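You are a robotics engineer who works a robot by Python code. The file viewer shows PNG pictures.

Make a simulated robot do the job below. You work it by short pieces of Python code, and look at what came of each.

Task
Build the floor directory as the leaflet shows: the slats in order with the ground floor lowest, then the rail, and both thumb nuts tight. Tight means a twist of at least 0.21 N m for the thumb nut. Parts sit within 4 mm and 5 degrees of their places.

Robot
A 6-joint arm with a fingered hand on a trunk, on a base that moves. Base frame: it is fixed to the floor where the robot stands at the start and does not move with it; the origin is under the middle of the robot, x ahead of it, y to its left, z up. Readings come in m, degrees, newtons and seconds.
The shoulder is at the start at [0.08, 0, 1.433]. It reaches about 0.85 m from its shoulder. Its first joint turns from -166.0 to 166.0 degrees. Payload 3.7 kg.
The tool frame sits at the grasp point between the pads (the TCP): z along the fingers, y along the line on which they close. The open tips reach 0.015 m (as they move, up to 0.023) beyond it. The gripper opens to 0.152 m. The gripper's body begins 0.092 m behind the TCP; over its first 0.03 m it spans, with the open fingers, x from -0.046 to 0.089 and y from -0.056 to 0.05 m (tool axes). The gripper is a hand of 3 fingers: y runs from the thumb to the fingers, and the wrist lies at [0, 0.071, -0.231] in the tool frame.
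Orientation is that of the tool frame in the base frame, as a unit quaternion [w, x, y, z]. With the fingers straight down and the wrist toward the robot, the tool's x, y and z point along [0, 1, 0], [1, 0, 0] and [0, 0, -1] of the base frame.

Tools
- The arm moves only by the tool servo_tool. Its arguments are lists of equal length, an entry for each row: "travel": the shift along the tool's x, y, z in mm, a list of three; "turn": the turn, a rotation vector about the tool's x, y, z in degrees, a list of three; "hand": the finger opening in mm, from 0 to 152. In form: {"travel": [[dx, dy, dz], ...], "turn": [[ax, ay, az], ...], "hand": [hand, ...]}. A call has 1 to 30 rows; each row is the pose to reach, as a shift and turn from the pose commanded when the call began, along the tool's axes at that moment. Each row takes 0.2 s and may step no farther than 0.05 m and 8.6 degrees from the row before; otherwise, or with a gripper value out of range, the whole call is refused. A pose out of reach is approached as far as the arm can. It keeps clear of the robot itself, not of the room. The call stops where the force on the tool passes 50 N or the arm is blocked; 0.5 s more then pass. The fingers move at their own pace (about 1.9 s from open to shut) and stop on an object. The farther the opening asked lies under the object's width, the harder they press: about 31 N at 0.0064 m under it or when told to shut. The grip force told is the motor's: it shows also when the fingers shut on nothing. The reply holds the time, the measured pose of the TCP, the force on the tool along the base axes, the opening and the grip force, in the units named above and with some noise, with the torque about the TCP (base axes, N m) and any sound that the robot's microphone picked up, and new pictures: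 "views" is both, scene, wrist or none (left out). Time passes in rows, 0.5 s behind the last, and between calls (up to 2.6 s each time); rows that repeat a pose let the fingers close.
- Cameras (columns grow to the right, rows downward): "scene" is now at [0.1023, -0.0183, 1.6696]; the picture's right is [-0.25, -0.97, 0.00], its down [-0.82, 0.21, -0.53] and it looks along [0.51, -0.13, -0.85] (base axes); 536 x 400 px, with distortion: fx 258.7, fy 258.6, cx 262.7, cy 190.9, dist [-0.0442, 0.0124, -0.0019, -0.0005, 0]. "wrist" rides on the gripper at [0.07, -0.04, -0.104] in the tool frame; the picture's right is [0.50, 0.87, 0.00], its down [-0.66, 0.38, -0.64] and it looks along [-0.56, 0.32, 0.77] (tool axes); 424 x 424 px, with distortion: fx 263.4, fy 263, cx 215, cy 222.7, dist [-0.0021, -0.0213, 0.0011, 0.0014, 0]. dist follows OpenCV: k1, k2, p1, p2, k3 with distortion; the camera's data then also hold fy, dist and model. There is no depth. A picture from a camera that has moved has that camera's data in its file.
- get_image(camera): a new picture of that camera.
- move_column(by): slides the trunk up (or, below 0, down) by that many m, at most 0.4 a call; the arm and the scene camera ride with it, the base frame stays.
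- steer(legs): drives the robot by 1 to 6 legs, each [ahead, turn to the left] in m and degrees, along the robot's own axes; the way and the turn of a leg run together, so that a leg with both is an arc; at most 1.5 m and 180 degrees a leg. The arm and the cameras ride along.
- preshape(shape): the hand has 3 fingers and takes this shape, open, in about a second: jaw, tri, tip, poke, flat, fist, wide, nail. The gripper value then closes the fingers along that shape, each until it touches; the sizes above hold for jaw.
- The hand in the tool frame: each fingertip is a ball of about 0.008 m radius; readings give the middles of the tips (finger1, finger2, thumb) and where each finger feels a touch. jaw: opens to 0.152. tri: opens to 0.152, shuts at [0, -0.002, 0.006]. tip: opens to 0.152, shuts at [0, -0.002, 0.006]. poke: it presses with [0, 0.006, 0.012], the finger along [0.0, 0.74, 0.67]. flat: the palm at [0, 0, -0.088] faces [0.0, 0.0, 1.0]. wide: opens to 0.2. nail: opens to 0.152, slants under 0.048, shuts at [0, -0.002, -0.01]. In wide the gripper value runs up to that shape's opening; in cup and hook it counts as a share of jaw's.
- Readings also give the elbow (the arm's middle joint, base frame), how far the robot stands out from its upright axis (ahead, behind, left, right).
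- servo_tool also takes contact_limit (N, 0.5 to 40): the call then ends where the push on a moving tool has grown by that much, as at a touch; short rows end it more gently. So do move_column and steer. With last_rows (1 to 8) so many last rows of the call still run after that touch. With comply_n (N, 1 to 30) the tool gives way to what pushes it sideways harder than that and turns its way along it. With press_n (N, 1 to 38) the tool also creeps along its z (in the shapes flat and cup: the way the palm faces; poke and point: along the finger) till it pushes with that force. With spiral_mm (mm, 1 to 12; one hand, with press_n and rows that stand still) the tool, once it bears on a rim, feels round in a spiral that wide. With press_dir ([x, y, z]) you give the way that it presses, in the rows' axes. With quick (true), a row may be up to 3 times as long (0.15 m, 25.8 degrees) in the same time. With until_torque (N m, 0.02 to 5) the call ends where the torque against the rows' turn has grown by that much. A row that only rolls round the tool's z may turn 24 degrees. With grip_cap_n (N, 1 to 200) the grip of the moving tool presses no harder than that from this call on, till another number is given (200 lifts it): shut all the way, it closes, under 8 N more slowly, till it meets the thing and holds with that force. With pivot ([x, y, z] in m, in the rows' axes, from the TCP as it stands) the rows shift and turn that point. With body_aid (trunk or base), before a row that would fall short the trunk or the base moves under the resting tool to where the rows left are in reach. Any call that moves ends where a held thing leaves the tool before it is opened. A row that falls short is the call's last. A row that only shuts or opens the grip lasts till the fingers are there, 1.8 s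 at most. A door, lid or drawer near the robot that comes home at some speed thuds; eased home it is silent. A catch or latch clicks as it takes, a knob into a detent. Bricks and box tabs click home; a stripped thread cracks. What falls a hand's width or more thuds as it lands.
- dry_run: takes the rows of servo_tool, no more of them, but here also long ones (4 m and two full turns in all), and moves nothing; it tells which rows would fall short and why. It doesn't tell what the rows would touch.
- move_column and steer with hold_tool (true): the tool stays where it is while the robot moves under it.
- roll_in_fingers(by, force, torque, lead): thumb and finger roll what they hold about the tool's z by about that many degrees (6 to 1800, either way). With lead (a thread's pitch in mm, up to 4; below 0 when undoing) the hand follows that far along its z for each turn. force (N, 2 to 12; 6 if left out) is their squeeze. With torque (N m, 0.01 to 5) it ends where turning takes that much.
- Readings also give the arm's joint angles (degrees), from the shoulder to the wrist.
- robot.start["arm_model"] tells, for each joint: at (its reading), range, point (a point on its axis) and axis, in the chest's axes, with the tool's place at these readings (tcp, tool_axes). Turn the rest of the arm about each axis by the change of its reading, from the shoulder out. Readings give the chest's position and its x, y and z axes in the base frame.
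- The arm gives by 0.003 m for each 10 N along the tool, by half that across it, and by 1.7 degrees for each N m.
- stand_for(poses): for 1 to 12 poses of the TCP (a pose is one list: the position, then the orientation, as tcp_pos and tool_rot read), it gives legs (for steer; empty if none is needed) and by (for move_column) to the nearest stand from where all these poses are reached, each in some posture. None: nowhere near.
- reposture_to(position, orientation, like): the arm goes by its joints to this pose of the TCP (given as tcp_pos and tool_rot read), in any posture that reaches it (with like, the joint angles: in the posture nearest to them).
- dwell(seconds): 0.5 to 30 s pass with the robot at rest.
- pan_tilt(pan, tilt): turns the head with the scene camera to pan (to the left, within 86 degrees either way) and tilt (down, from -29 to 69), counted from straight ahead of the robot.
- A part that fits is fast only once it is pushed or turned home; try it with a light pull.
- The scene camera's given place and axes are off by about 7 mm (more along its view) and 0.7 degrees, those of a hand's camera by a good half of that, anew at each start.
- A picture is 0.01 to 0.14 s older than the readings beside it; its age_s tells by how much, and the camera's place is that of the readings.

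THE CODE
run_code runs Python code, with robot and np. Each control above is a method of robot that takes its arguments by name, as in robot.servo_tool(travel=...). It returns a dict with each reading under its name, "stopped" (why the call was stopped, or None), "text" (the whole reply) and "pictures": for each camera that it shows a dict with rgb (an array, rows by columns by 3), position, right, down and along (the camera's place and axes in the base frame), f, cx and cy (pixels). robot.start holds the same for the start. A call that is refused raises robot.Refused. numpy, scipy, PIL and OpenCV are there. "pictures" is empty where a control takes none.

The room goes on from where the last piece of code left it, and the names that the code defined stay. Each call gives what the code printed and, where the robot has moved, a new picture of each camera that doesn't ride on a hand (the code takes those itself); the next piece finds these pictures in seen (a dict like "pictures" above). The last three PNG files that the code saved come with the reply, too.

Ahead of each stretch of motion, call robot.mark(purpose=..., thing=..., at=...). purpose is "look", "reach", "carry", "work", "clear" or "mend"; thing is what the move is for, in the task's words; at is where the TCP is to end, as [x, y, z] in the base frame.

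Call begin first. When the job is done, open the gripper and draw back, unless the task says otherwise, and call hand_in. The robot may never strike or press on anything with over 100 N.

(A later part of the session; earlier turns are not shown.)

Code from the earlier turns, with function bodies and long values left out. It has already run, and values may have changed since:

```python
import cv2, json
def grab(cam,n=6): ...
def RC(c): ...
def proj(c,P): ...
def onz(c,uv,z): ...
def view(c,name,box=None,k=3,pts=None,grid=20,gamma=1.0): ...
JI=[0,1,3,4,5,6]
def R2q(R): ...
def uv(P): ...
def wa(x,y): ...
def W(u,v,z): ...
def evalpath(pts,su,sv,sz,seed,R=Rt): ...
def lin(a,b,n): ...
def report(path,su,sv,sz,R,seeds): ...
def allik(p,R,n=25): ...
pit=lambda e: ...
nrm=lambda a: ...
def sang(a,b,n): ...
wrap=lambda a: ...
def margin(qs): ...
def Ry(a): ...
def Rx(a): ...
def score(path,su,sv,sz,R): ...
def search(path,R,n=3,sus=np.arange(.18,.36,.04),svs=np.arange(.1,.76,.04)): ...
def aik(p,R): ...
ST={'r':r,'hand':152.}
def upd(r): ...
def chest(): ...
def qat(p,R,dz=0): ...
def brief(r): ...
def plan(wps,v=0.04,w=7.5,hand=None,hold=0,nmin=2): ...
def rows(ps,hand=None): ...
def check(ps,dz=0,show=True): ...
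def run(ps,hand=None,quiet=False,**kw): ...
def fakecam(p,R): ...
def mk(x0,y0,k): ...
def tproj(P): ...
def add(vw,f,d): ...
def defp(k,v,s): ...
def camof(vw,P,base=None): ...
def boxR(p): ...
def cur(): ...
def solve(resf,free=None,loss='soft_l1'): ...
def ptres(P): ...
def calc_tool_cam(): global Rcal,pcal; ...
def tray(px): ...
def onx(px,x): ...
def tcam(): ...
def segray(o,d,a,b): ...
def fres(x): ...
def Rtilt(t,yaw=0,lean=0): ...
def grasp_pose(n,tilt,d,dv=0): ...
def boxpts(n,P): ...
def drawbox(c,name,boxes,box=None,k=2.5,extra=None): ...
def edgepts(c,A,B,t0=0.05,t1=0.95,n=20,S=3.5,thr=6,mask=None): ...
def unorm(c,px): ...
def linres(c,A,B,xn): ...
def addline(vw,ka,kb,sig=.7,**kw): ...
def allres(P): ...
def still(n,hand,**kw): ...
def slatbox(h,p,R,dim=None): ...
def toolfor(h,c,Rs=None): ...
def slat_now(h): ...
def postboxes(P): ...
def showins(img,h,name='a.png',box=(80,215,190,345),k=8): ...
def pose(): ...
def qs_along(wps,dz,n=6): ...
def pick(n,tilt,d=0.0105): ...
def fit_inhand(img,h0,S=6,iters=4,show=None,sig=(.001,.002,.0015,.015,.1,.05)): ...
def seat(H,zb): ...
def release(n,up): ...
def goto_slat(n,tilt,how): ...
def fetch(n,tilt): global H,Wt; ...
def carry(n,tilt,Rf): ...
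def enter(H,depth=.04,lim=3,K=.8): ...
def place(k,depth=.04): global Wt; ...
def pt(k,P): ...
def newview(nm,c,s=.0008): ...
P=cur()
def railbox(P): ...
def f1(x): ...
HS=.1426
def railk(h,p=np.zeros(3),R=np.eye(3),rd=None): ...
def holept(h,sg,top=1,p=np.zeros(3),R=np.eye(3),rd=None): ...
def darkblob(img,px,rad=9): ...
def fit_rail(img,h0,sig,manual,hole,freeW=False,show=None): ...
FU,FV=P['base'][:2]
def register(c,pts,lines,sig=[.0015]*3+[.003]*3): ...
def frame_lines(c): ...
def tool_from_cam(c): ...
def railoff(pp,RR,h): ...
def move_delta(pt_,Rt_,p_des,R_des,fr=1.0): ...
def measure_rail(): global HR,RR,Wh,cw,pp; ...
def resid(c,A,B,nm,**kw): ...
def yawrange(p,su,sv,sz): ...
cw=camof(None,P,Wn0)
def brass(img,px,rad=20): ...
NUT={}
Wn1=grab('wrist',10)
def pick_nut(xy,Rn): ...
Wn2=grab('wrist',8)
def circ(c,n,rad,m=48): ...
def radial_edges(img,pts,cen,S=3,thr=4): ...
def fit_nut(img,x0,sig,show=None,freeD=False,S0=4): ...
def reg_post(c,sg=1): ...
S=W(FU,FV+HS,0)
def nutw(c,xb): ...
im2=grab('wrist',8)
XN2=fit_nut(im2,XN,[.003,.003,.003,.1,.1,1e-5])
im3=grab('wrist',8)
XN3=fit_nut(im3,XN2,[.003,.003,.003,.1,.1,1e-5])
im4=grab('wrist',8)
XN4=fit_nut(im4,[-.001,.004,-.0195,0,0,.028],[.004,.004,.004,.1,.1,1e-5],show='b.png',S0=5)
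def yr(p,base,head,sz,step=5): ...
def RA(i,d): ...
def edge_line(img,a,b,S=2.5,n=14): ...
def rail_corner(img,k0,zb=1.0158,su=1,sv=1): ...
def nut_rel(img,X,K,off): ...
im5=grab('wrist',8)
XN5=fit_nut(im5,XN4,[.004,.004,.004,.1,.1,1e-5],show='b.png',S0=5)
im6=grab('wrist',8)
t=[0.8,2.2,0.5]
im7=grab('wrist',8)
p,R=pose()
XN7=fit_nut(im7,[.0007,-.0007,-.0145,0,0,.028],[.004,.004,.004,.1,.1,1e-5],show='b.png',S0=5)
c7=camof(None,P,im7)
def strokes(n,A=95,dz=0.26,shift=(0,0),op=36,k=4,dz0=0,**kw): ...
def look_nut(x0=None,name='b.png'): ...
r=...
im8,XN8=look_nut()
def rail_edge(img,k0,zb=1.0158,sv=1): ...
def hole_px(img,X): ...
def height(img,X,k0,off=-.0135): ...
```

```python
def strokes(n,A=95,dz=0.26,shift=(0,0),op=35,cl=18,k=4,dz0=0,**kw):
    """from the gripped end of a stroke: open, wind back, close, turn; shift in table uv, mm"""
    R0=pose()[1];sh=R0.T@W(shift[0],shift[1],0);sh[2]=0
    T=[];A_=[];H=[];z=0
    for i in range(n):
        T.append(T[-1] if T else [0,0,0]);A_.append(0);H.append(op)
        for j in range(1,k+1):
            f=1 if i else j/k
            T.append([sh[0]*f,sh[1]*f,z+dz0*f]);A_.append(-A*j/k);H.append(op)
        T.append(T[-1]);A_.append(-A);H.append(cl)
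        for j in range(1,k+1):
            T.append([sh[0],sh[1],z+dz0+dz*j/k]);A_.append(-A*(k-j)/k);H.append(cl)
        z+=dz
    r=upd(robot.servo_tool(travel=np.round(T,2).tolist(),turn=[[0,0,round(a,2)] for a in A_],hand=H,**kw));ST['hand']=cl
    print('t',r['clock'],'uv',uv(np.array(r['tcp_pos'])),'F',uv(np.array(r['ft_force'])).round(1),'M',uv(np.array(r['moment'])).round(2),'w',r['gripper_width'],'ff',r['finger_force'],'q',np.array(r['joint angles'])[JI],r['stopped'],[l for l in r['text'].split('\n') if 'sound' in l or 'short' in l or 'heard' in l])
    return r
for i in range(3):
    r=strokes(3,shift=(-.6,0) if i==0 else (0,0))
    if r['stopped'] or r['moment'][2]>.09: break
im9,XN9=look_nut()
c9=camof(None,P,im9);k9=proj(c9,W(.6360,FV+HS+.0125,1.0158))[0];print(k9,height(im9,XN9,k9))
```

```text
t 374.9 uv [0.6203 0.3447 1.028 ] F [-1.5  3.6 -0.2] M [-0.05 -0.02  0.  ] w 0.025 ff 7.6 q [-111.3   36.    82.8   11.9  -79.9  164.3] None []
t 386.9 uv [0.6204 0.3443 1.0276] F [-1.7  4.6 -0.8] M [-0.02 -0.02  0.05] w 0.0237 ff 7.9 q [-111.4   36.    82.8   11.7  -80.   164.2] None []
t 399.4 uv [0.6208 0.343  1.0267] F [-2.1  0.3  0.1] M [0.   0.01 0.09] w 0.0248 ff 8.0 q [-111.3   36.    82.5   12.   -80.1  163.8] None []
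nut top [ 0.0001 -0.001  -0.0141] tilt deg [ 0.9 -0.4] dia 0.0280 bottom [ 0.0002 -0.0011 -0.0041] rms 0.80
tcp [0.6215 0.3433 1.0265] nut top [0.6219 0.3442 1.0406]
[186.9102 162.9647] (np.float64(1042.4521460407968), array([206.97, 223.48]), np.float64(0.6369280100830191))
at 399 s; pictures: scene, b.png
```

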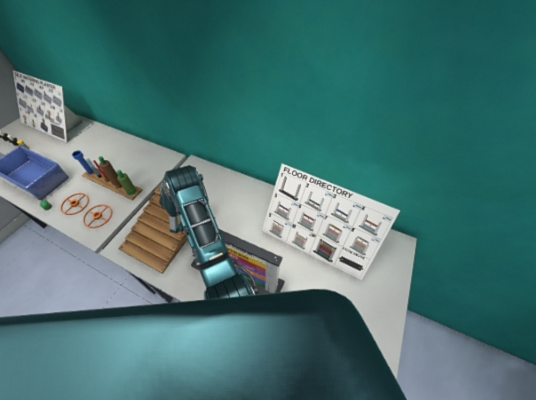

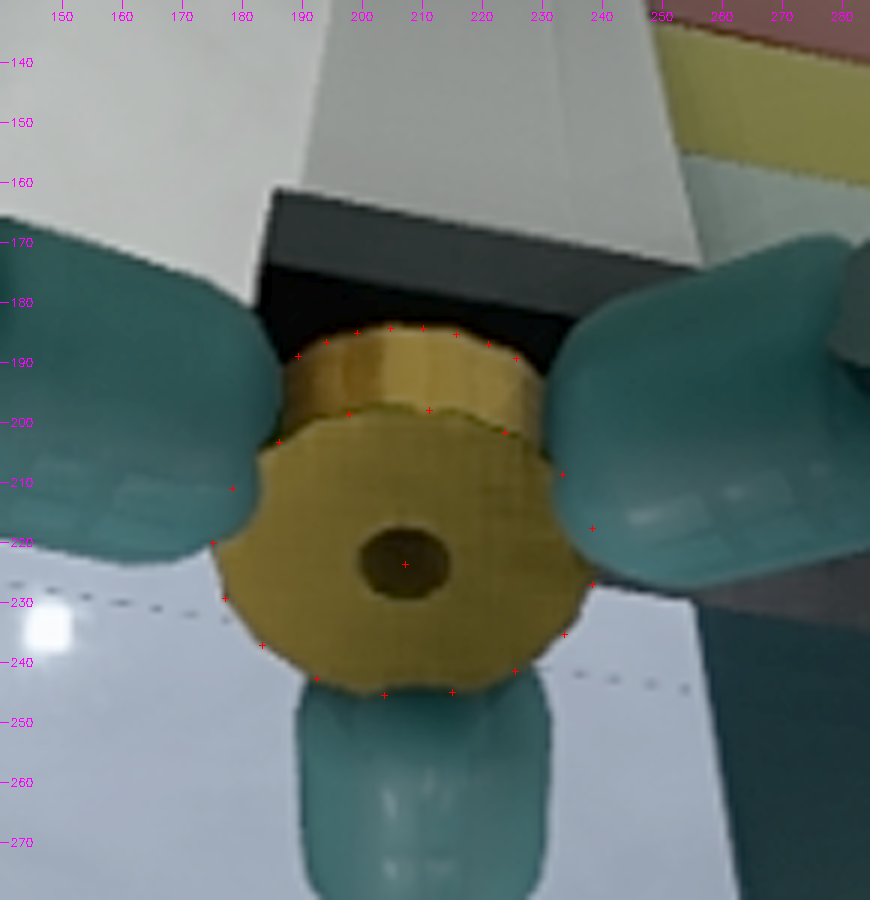

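```python
for i in range(3):
    r=strokes(3,dz=.17,shift=(-.4,.5) if i==0 else (0,0))
    if r['stopped'] or r['moment'][2]>.12 or r['ft_force'][2]>3: break
print(r['text'].split('fingertips')[1].split('joint')[0])
im10,XN10=look_nut([0,-.0007,-.013,0,0,.028])
c_=camof(None,P,im10);k9=proj(c_,W(.6365,FV+HS+.0125,1.0158))[0];print(k9,height(im10,XN10,k9))
```

```text
t 411.5 uv [0.6212 0.3434 1.0262] F [0.9 1.5 0.4] M [ 0.02 -0.    0.06] w 0.0242 ff 7.6 q [-111.5   35.8   82.9   11.6  -79.8  164.1] None []
t 423.5 uv [0.6224 0.3436 1.0258] F [0.6 2.5 0.8] M [-0.02 -0.01  0.05] w 0.024 ff 7.4 q [-111.4   35.9   82.6   11.8  -79.7  163.7] None []
t 435.3 uv [0.6222 0.3433 1.0255] F [1.8 0.9 0.8] M [-0.02  0.    0.05] w 0.025 ff 7.8 q [-111.3   35.8   82.7   11.9  -79.7  163.8] None []
: [[0.0178, 0.0096, -0.0114], [-0.0145, 0.009, -0.0118], [0.0004, -0.0214, -0.0098]]
touch: [[0.0118, 0.0057, -0.0107], [-0.0101, 0.0048, -0.012], [-0.0009, -0.0152, -0.0102]]

nut top [-0.0008 -0.0004 -0.0154] tilt deg [ 0.6 -0.1] dia 0.0280 bottom [-0.0007 -0.0004 -0.0054] rms 0.77
tcp [0.623  0.3434 1.0258] nut top [0.6224 0.3439 1.0412]
[186.6343 165.6372] (np.float64(1042.6137197816165), array([207.21, 227.18]), np.float64(0.6370827508785459))
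at 435 s; pictures: scene, b.png
```

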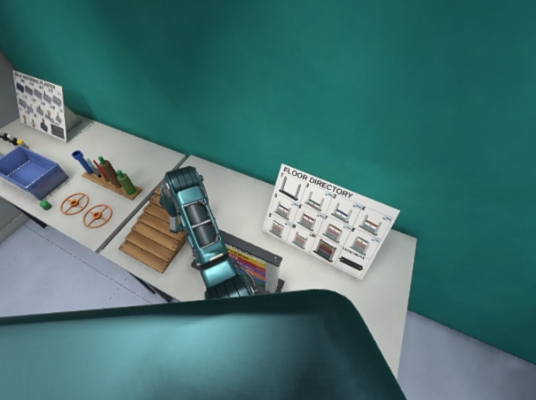

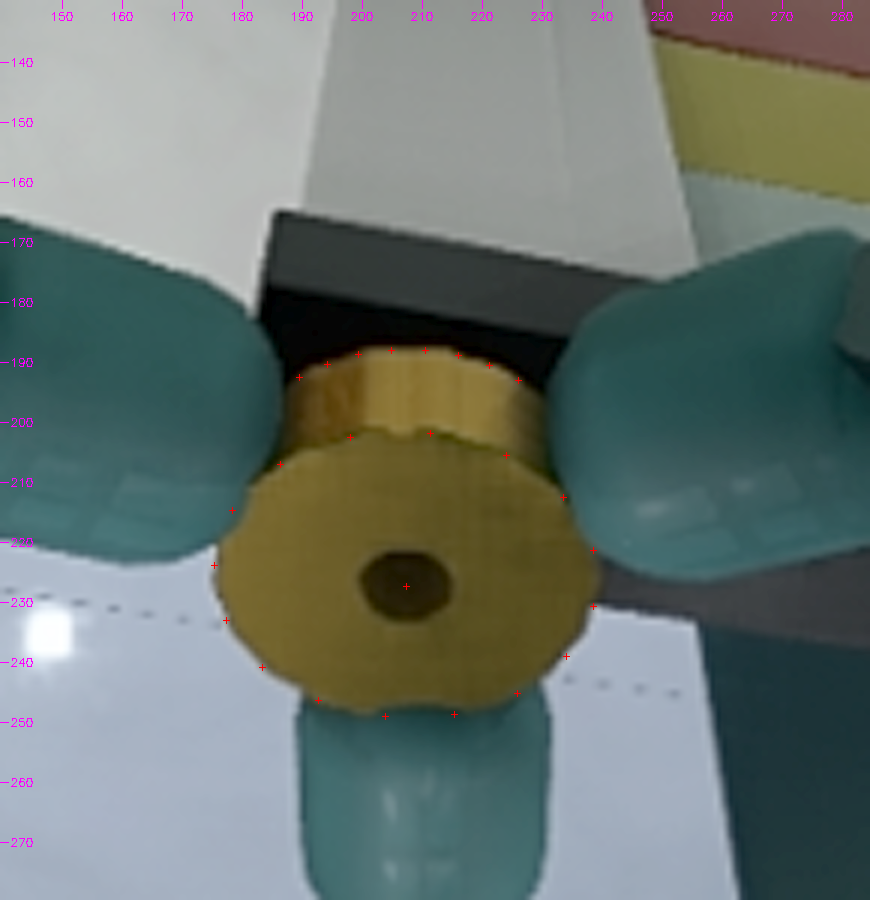

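```python
imgs={}
def scan(n,g,d=0):
    if isinstance(g,dict):
        if 'rgb' in g and 'position' in g: imgs[n]=g
        elif d<3:
            for k,v in list(g.items()): scan(n+'.'+str(k),v,d+1)
    elif isinstance(g,(list,tuple)) and d<2 and len(g)<50:
        for i,v in enumerate(g): scan(n+'[%d]'%i,v,d+1)
for n,g in list(globals().items()):
    if n not in('imgs','__builtins__'): scan(n,g)
scan('start',robot.start)
seenid=set();out=[]
for n,g in imgs.items():
    if id(g['rgb']) in seenid: continue
    seenid.add(id(g['rgb']))
    for k,xy in NUT.items():
        X=W(xy[0],xy[1],.75);d=X-np.array(g['position'])
        if d@np.array(g['along'])<.3*np.linalg.norm(d): continue
        px=proj(g,X)[0];H_,W_=g['rgb'].shape[:2]
        if 5<px[0]<W_-5 and 5<px[1]<H_-5: out.append((round(np.linalg.norm(d),3),round(np.degrees(np.arccos(-d[2]/np.linalg.norm(d)))),n,k,px.round(0)))
for o in sorted(out,key=lambda o:o[0])[:40]: print(o)
```

```text
(np.float64(0.122), 41, 'Wn2', 'nut2', array([215., 226.]))
(np.float64(0.152), 31, 'Wn1', 'nut2', array([211., 182.]))
(np.float64(0.204), 63, 'Wn2', 'nut1', array([211., 334.]))
(np.float64(0.223), 54, 'Wn1', 'nut1', array([208., 290.]))
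(np.float64(0.449), 16, 'cw', 'nut2', array([133.,  46.]))
(np.float64(0.469), 23, 'cw', 'nut1', array([149., 121.]))
(np.float64(0.721), 58, 'c6', 'nut1', array([179., 304.]))
(np.float64(0.802), 61, 'c6', 'nut2', array([193., 324.]))
(np.float64(0.909), 64, 'W2', 'nut1', array([362., 269.]))
(np.float64(0.934), 62, 'w', 'nut1', array([ 98., 314.]))
(np.float64(0.934), 62, 'W0', 'nut1', array([ 98., 314.]))
(np.float64(0.934), 62, 'start.pictures.wrist', 'nut1', array([ 98., 314.]))
(np.float64(0.978), 66, 'W2', 'nut2', array([392., 267.]))
(np.float64(0.982), 22, 'seen.scene', 'nut1', array([348., 307.]))
(np.float64(1.013), 20, 'Sn', 'nut1', array([288., 277.]))
(np.float64(1.02), 26, 'seen.scene', 'nut2', array([377., 302.]))
(np.float64(1.026), 65, 'w', 'nut2', array([ 95., 330.]))
(np.float64(1.026), 65, 'W0', 'nut2', array([ 95., 330.]))
(np.float64(1.026), 65, 'start.pictures.wrist', 'nut2', array([ 95., 330.]))
(np.float64(1.046), 25, 'Sn', 'nut2', array([308., 261.]))
(np.float64(1.11), 34, 'S0', 'nut1', array([340., 199.]))
(np.float64(1.11), 34, 'start.pictures.scene', 'nut1', array([340., 199.]))
(np.float64(1.156), 35, 'St', 'nut1', array([312., 193.]))
(np.float64(1.16), 38, 'S0', 'nut2', array([360., 190.]))
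(np.float64(1.16), 38, 'start.pictures.scene', 'nut2', array([360., 190.]))
(np.float64(1.166), 35, 'cs', 'nut1', array([311., 194.]))
(np.float64(1.166), 35, 'cs2', 'nut1', array([311., 194.]))
(np.float64(1.218), 39, 'St', 'nut2', array([318., 175.]))
(np.float64(1.228), 39, 'cs', 'nut2', array([317., 177.]))
(np.float64(1.228), 39, 'cs2', 'nut2', array([317., 177.]))
(np.float64(1.279), 70, 'W1', 'nut1', array([ 83., 360.]))
(np.float64(1.306), 45, 'S5', 'nut1', array([351., 175.]))
(np.float64(1.308), 45, 'S3', 'nut1', array([351., 176.]))
(np.float64(1.362), 71, 'W1', 'nut2', array([ 94., 370.]))
(np.float64(1.38), 48, 'S5', 'nut2', array([354., 161.]))
(np.float64(1.381), 48, 'S3', 'nut2', array([354., 161.]))
at 435 s; pictures: none, as the robot has not moved
```

```python
view(Wn2,'a.png',(180,305,245,365),13,gamma=.7,grid=5)
view(Wn1,'b.png',(178,260,243,320),13,gamma=.7,grid=5)
view(Wn2,'c.png',None,2,gamma=.8)
```

```text
at 435 s; pictures: a.png, b.png, c.png
```

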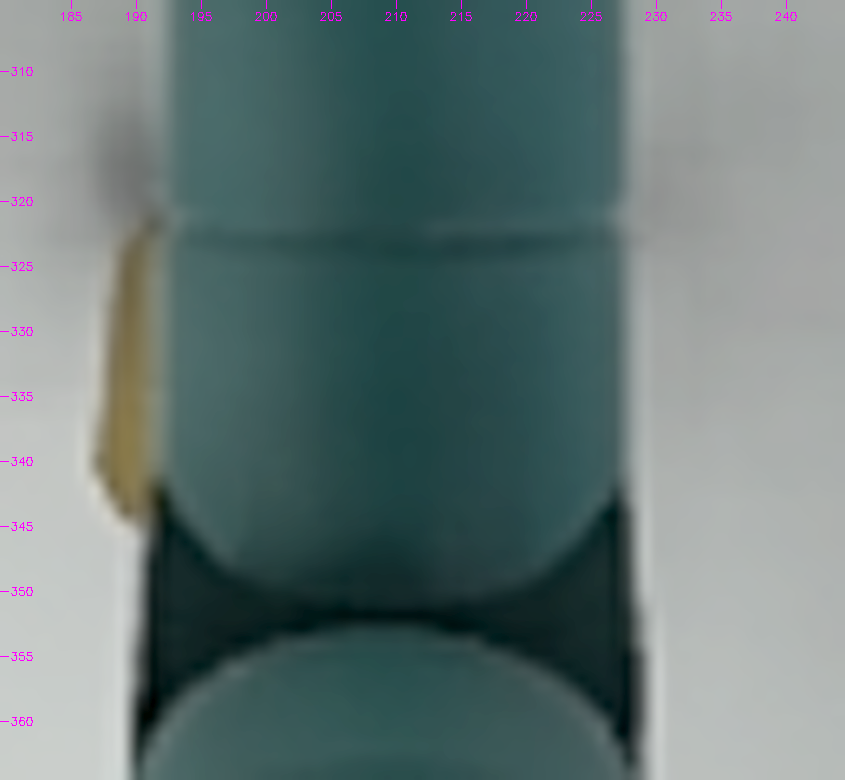

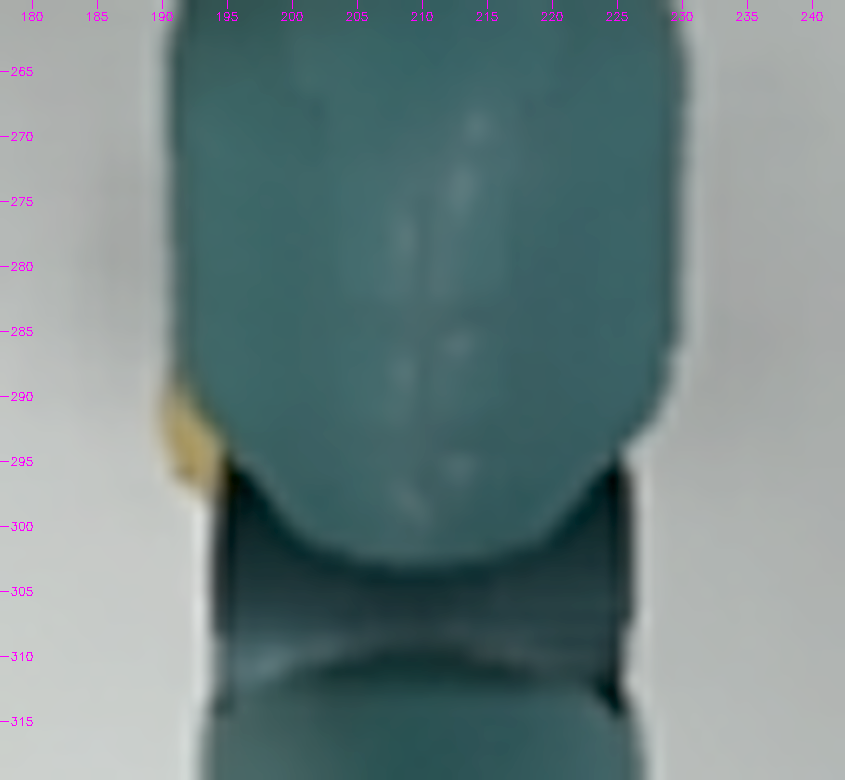

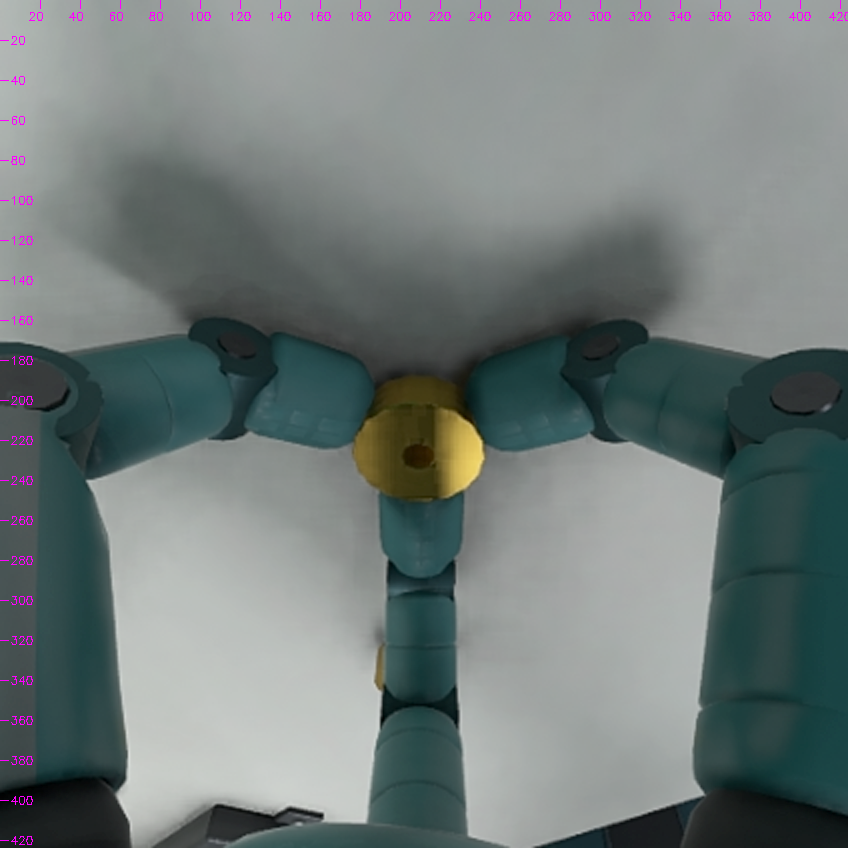

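```python
cw2=camof(None,P,Wn2);cw1=camof(None,P,Wn1)
X2=fit_nut(Wn2,[.001,-.0008,-.017,0,0,.028],[.003,.003,.003,.1,.1,1e-5]);print('nut2 top on table',uv(nutw(cw2,X2[:3])),'tcp',uv(tool_from_cam(cw2)[0]))
T=nutw(cw2,X2[:3]);x1=Rcal@(RC(cw1).T@(T-cw1['position']))+pcal
X1=fit_nut(Wn1,np.r_[x1,0,0,.028],[.005,.005,.005,.02,.02,1e-5]);print('nut2 top, hover picture',uv(nutw(cw1,X1[:3])))
view(Wn1,'a.png',(165,135,260,225),9,gamma=.7,grid=10)
view(im6,'b.png',(160,285,200,325),20,gamma=.7,grid=5)
view(cw,'c.png',(120,30,165,140),8,gamma=.7,grid=10)
```

```text
nut top [ 0.0008 -0.0005 -0.0175] tilt deg [0.7 0.2] dia 0.0280 bottom [ 0.001  -0.0004 -0.0075] rms 0.57
nut2 top on table [ 0.7391 -0.2757  0.7557] tcp [ 0.7386 -0.2749  0.7382]
nut top [ 0.0018 -0.0009  0.0214] tilt deg [0.7 0.1] dia 0.0280 bottom [ 0.0019 -0.0008  0.0314] rms 0.66
nut2 top, hover picture [ 0.7375 -0.2774  0.755 ]
at 435 s; pictures: a.png, b.png, c.png
```

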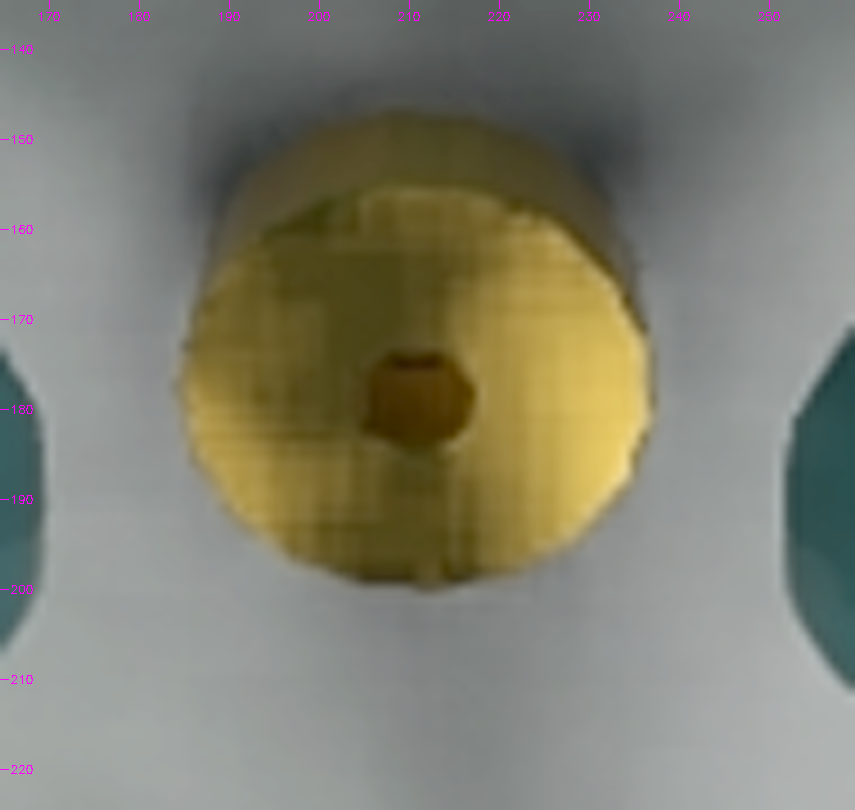

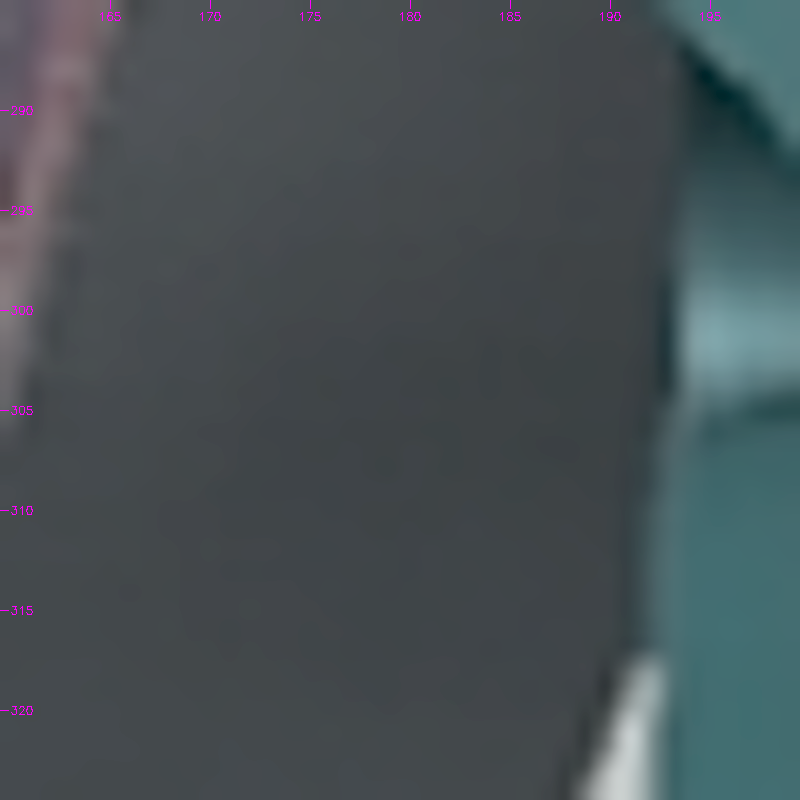

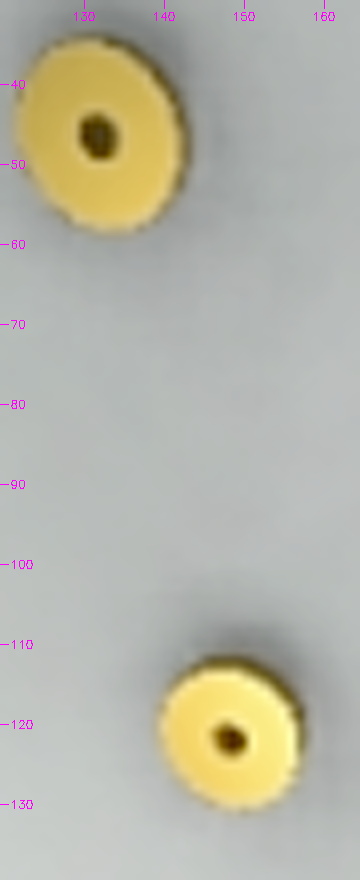

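```python
robot.mark(purpose='work',thing='tighten the left thumb nut',at=W(.6225,.3435,1.0255).round(4).tolist())
r=upd(robot.servo_tool(travel=[[0,0,0]]*6,turn=[[0,0,a] for a in (0,-20,-40,-60,-60,-60)],hand=[35,35,35,35,0,0],grip_cap_n=200));ST['hand']=0;brief(r)
A=np.arange(1,19)*3.
r=upd(robot.servo_tool(travel=[[0,0,0]]*len(A),turn=[[0,0,float(a)] for a in A],hand=[0]*len(A),until_torque=0.27));brief(r)
im11,XN11=look_nut([0,-.0007,-.015,0,0,.028])
```

```text
t 439.2 uv [0.6204 0.3412 1.0251] rot [ -0.2   -0.04 131.09] F [-2.9 -0.6 -0.3] M [ 0.06 -0.04  0.05] w 0.021 ff 30.9 q [-106.4   46.    62.1   40.2  -99.5  106.8] sz 1.418 stop None
    mean force: [-0.95, -0.08, 0.28]
    fingertips: [[0.0173, 0.0102, -0.0107], [-0.0129, 0.0068, -0.0123], [0.0002, -0.018, -0.011]]
    touch: [[0.014, 0.0087, -0.0105], [-0.0086, 0.0063, -0.0121], [0.0014, -0.0131, -0.0108]]
    joints allow a turn about the tool's z of: [60.0, -40.0]
t 443.9 uv [0.6189 0.344  1.0238] rot [-0.21 -0.33 96.94] F [-2.3  1.  -0.7] M [ 0.03 -0.05  0.26] w 0.0208 ff 30.8 q [-108.6   38.6   76.9   27.9  -85.8  138.5] sz 1.4181 stop stopped in row 13: the torque grew by the amount asked; the commanded pose is now the measured one
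    fingertips: [[0.0173, 0.0102, -0.0107], [-0.0131, 0.0069, -0.0106], [0.0002, -0.018, -0.011]]
    touch: [[0.0145, 0.0099, -0.0114], [-0.0086, 0.0069, -0.0112], [0.002, -0.0145, -0.0106]]
    joints allow a turn about the tool's z of: [30.0, -80.0]
    stopped in row 13: the torque grew by the amount asked; the commanded pose is now the measured one
nut top [ 0.0018  0.0013 -0.0169] tilt deg [0.1 0.4] dia 0.0280 bottom [ 0.0019  0.0014 -0.0069] rms 0.65
tcp [0.621  0.3444 1.0231] nut top [0.6229 0.3433 1.0401]
at 444 s; pictures: scene, b.png
```

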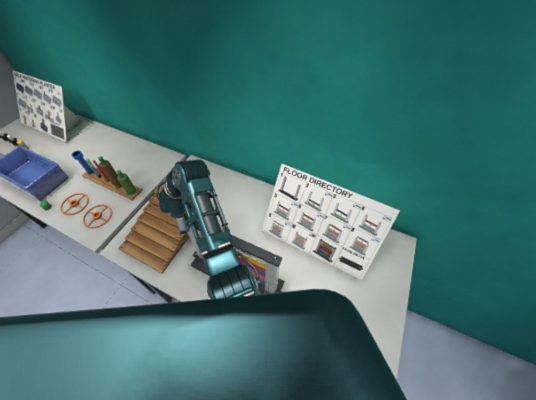

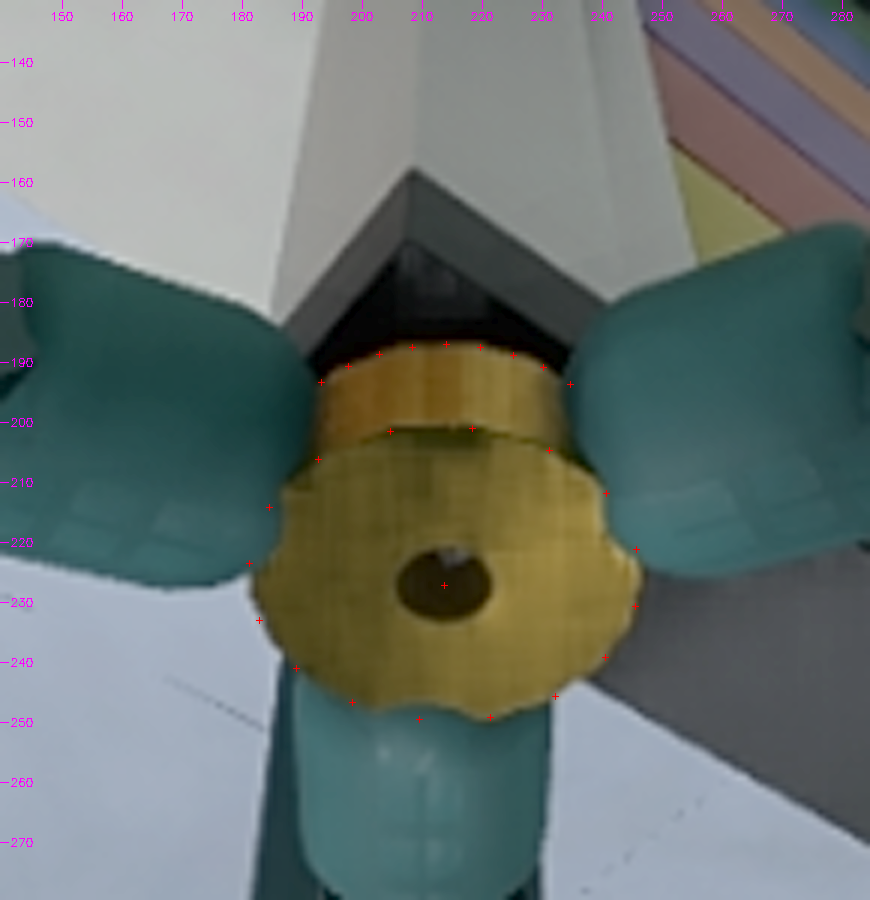

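```python
g=robot.get_image(camera='wrist');print([k for k in g if k!='pictures'],g.get('text'))
for dz in (0,.055):
  for y in (-5,10,30,45,60,75):
    q=qat(W(.6828,-.1905,.7385),Rtilt(0,y),dz);q2=qat(W(.6828,-.1905,.78),Rtilt(0,y),dz);q3=qat(W(.622,.058,1.026),Rtilt(0,y),dz);q4=qat(W(.70,-.05,1.06),Rtilt(0,y),dz)
    print(dz,y,*[None if x is None else x[JI].round(0) for x in (q,q2,q3,q4)])
```

```text
['stopped', 'text', 'taken'] taken
0 -5 [-44.   6.  66.  11. -33. 163.] [-44.   3.  79.   9. -43. 166.] [ -94.   10.  128.  -25. -104. -153.] [ -70.   18.  125.  -11. -104. -170.]
0 10 [-41.   7.  65.  29. -39. 135.] [-41.   4.  78.  24. -48. 142.] [ -91.    8.  130.  -14. -100. -165.] [ -66.   17.  126.    1. -103.  179.]
0 30 [-37.  10.  60.  40. -51. 108.] [-37.   7.  74.  36. -59. 116.] [-86.   8. 131.   2. -98. 178.] [ -62.   18.  124.   17. -105.  164.]
0 45 [-36.  14.  55.  43. -60.  93.] [-36.  10.  70.  40. -68. 101.] [ -82.    8.  130.   14. -100.  166.] [ -59.   19.  122.   28. -108.  153.]
0 60 [-35.  18.  49.  43. -68.  79.] [-35.  14.  65.  41. -77.  88.] [ -79.    9.  128.   25. -103.  154.] [ -58.   21.  119.   37. -113.  143.]
0 75 [-35.  23.  41.  41. -75.  66.] [-35.  18.  60.  40. -85.  75.] [ -77.   11.  125.   35. -108.  143.] [ -57.   24.  115.   45. -118.  132.]
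0.055 -5 [-44.  14.  40.  23. -16. 150.] [-44.   7.  61.  13. -29. 162.] [ -94.    4.  121.  -25.  -92. -148.] [ -70.   12.  119.  -10.  -92. -168.]
0.055 10 [-41.  16.  37.  48. -24. 112.] [-41.   9.  59.  31. -36. 132.] [ -91.    3.  123.  -14.  -88. -162.] [-66.  11. 120.   1. -91. 178.]
0.055 30 [-37.  22.  27.  59. -36.  83.] [-37.  12.  55.  43. -48. 105.] [-86.   2. 124.   2. -86. 178.] [-62.  12. 119.  17. -94. 160.]
0.055 45 None [-36.  16.  49.  45. -57.  89.] [-82.   2. 123.  13. -87. 163.] [-59.  14. 116.  27. -98. 148.]
0.055 60 None [-35.  20.  42.  45. -65.  76.] [-79.   4. 121.  24. -92. 149.] [ -58.   16.  113.   35. -104.  136.]
0.055 75 None [-35.  27.  30.  43. -70.  62.] [-77.   6. 118.  33. -98. 136.] [ -57.   18.  109.   42. -110.  124.]
at 444 s; pictures: none, as the robot has not moved
```

```python
p,R=pose();a=uv(p)
RN=Rtilt(0,45)
hov=W(.6828,-.1905,.7785)
wps=[(W(a[0],a[1],a[2]+.022),Rtilt(0,96)),(W(.628,.325,1.062),Rtilt(0,92)),(W(.655,.18,1.068),Rtilt(0,72)),(W(.675,.04,1.064),Rtilt(0,54)),(W(.685,-.07,1.02),Rtilt(0,45)),(W(.685,-.165,.90),RN),(W(.6828,-.1895,.82),RN),(hov,RN)]
ps=plan(wps,v=.04)
# gentle lift-off
ps=[(p,R),(W(a[0],a[1],a[2]+.006),R)]+ps
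print(check(ps),len(ps))
for x in ps[:8]: print(uv(x[0]))
d=robot.dry_run(**rows(ps,42));print(d['text'])
```

```text
n 22 margin [ 55.3  73.7  23.  124.2   7.2  15.3] maxstep 9.3 end [-35.6  10.3  69.8  39.8 -68.2 100.9]
True 22
[0.621  0.3444 1.0231]
[0.621  0.3444 1.0291]
[0.621  0.3444 1.041 ]
[0.6289 0.3218 1.0624]
[0.6376 0.2833 1.0655]
[0.6446 0.2444 1.0671]
[0.651  0.2054 1.0679]
[0.6572 0.1663 1.068 ]
every row is in reach
fingertips at the last pose, as now bent (base frame): [[0.529, -0.478, 0.788], [0.522, -0.447, 0.788], [0.55, -0.451, 0.788]]
at 444 s; pictures: scene
```

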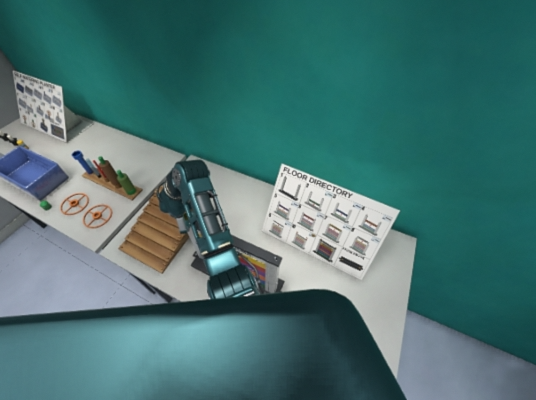

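```python
ps2=ps[:3]+[(W(a[0]+.001,a[1]-.003,1.054),Rtilt(0,95))]+ps[3:]
rw=rows(ps2,42);rw['travel'][0]=[0,0,0];rw['turn'][0]=[0,0,0]
robot.mark(purpose='reach',thing='second thumb nut',at=hov.round(4).tolist())
r=upd(robot.servo_tool(**rw));ST['hand']=42;brief(r)
Wn3=grab('wrist',8);cw3=camof(None,P,Wn3)
T=W(.6828,-.1905,.755);x1=Rcal@(RC(cw3).T@(T-cw3['position']))+pcal
X3=fit_nut(Wn3,np.r_[x1,0,0,.028],[.005,.005,.005,.02,.02,1e-5],show='b.png',S0=6);print('nut1 top',uv(nutw(cw3,X3[:3])),'tcp',uv(pose()[0]))
view(Wn3,'a.png',None,2,gamma=.8)
```

```text
t 449.8 uv [ 0.6762 -0.1923  0.7793] rot [-0.04  0.16 44.56] F [-0.2 -0.2 -0.7] M [0.01 0.02 0.  ] w 0.0412 ff 0.1 q [-34.8   9.4  71.4  39.5 -69.2 101.1] sz 1.418 stop None
    fingertips: [[0.0264, 0.015, -0.0106], [-0.0254, 0.0147, -0.0101], [0.0002, -0.029, -0.0102]]
    joints allow a turn about the tool's z of: [50.0, -290.0]
nut top [ 0.0035 -0.0025  0.024 ] tilt deg [ 0.9 -0.4] dia 0.0280 bottom [ 0.0036 -0.0026  0.034 ] rms 0.78
nut1 top [ 0.681  -0.1933  0.7561] tcp [ 0.6769 -0.1926  0.7802]
at 450 s; pictures: scene, b.png, a.png
```

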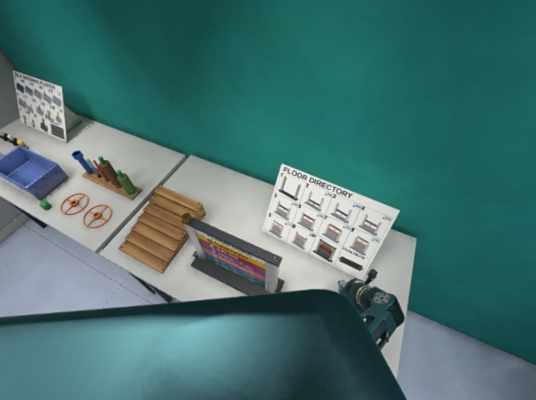

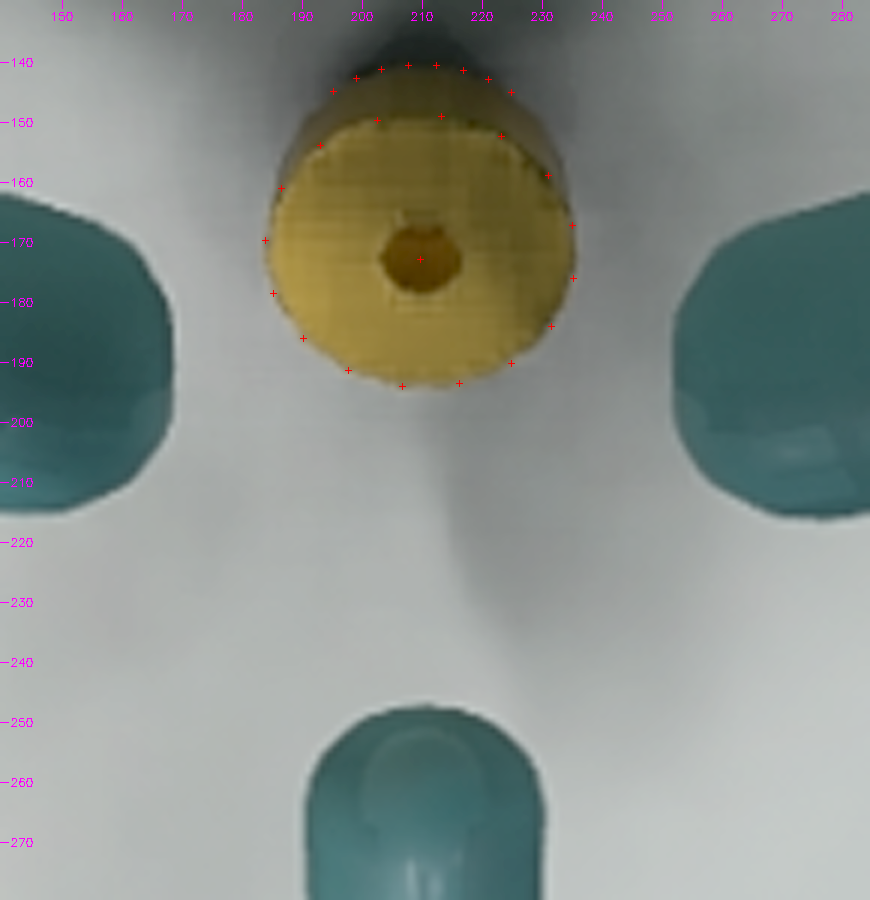

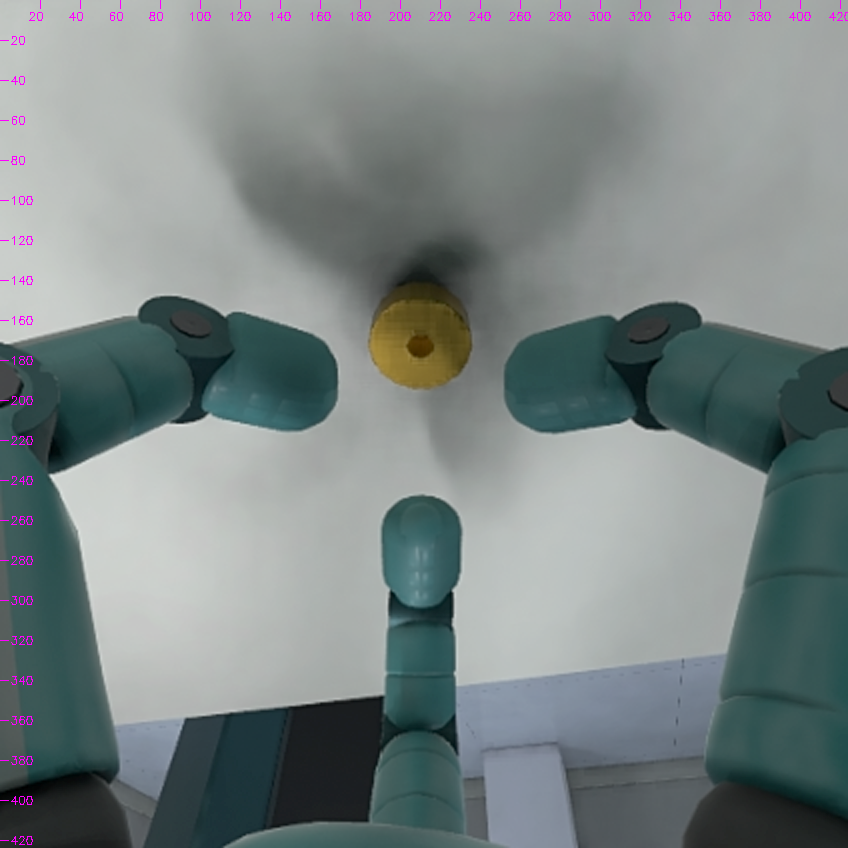

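```python
Sc=grab('scene',10)
robot.mark(purpose='reach',thing='second thumb nut',at=W(.6804,-.1933,.7385).round(4).tolist())
p,R=pose();pn=W(.6804,-.1933,.7385)
ps=[(p+(pn+W(0,0,.034)-p)*np.array([.6,.6,1]),RN)]+[(pn+W(0,0,z),RN) for z in (.028,.022,.016,.012,.009,.006,.004,.002,0,-.002,-.004)]
r=run(ps,contact_limit=2.5)
Wn4=grab('wrist',6);X4=fit_nut(Wn4,[.001,-.0008,-.017,0,0,.028],[.004,.004,.004,.03,.03,1e-5],show='b.png',S0=5)
view(Sc,'a.png',(170,195,300,305),7,gamma=.8,grid=10)
```

```text
t 452.9 uv [ 0.6799 -0.1926  0.7375] rot [-0.03 -0.26 44.56] F [ 0.9 -0.5  0.8] M [-0.02  0.01 -0.01] w 0.0413 ff 0.0 q [-34.7  13.2  56.1  43.6 -60.5  92.3] sz 1.418 stop stopped in row 11: the force on the tool changed by as much as was asked; the commanded pose now lies on the row's line, as far along as the tool got
    fingertips: [[0.0257, 0.0149, -0.0101], [-0.0254, 0.0147, -0.0101], [0.0002, -0.029, -0.0102]]
    touch: [[0.0196, 0.0141, -0.0011], -, -]
    joints allow a turn about the tool's z of: [50.0, -50.0]
    stopped in row 11: the force on the tool changed by as much as was asked; the commanded pose now lies on the row's line, as far along as the tool got
nut top [ 0.0004 -0.0004 -0.0173] tilt deg [ 0.3 -0. ] dia 0.0280 bottom [ 0.0005 -0.0004 -0.0073] rms 0.58
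at 453 s; pictures: scene, b.png, a.png
```

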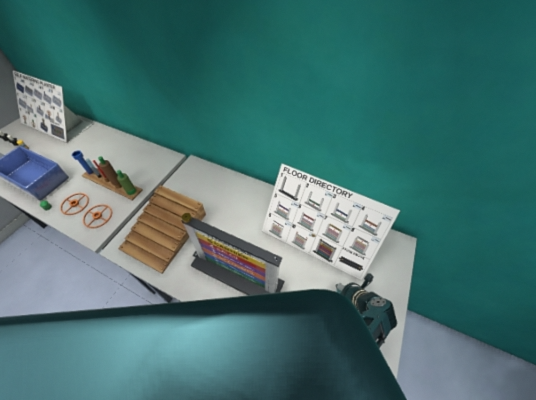

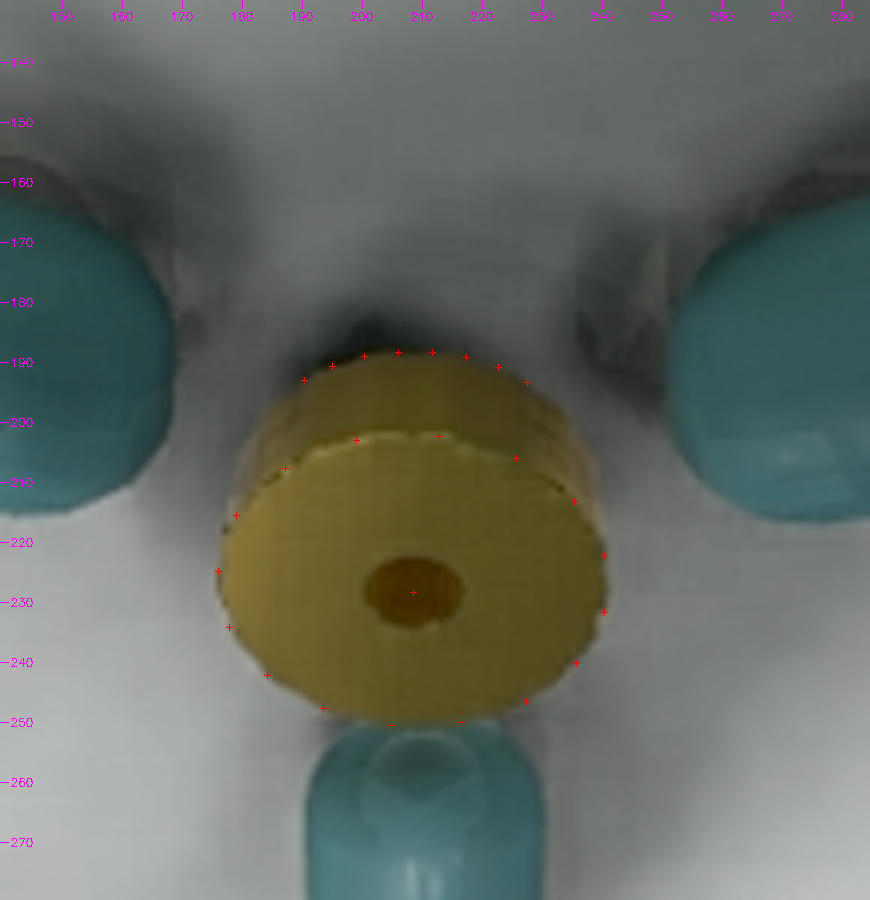

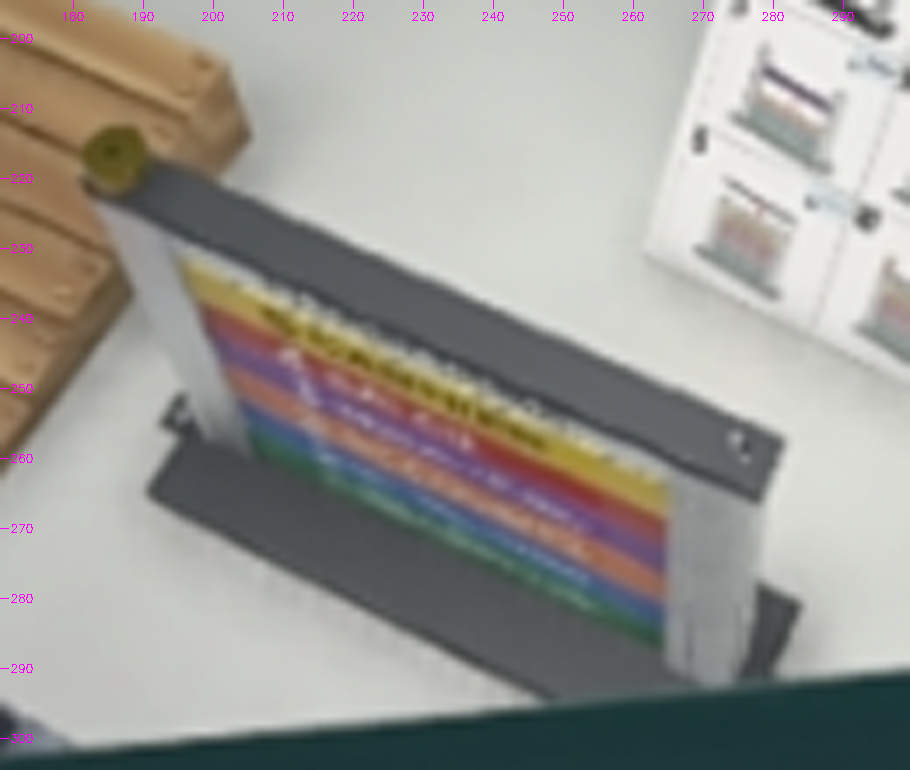

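```python
r=upd(robot.servo_tool(travel=[[0,0,-1.5]]*3,turn=[[0,0,0]]*3,hand=[36,0,0],grip_cap_n=6));ST['hand']=0;brief(r)
Wn5=grab('wrist',6);X5=fit_nut(Wn5,[.0005,-.0005,-.016,0,0,.028],[.004,.004,.004,.1,.1,1e-5],show='b.png',S0=4)
```

```text
t 455.1 uv [ 0.6794 -0.1922  0.7391] rot [ 0.07 -0.32 44.56] F [-0.  -0.1  2.2] M [-0.03 -0.   -0.01] w 0.0229 ff 4.7 q [-34.8  13.1  56.4  43.6 -60.5  92.5] sz 1.4181 stop None
    mean force: [0.0, -0.03, 0.05]
    fingertips: [[0.0157, 0.0094, -0.01], [-0.0154, 0.0093, -0.01], [0.0006, -0.0209, -0.0103]]
    touch: [[0.0107, 0.0055, -0.0098], [-0.0102, 0.0057, -0.0096], [0.0008, -0.0155, -0.0107]]
    joints allow a turn about the tool's z of: [50.0, -50.0]
nut top [-0.0001 -0.0009 -0.0167] tilt deg [ 0.  -0.4] dia 0.0280 bottom [-0.0001 -0.001  -0.0067] rms 0.52
at 455 s; pictures: scene, b.png
```

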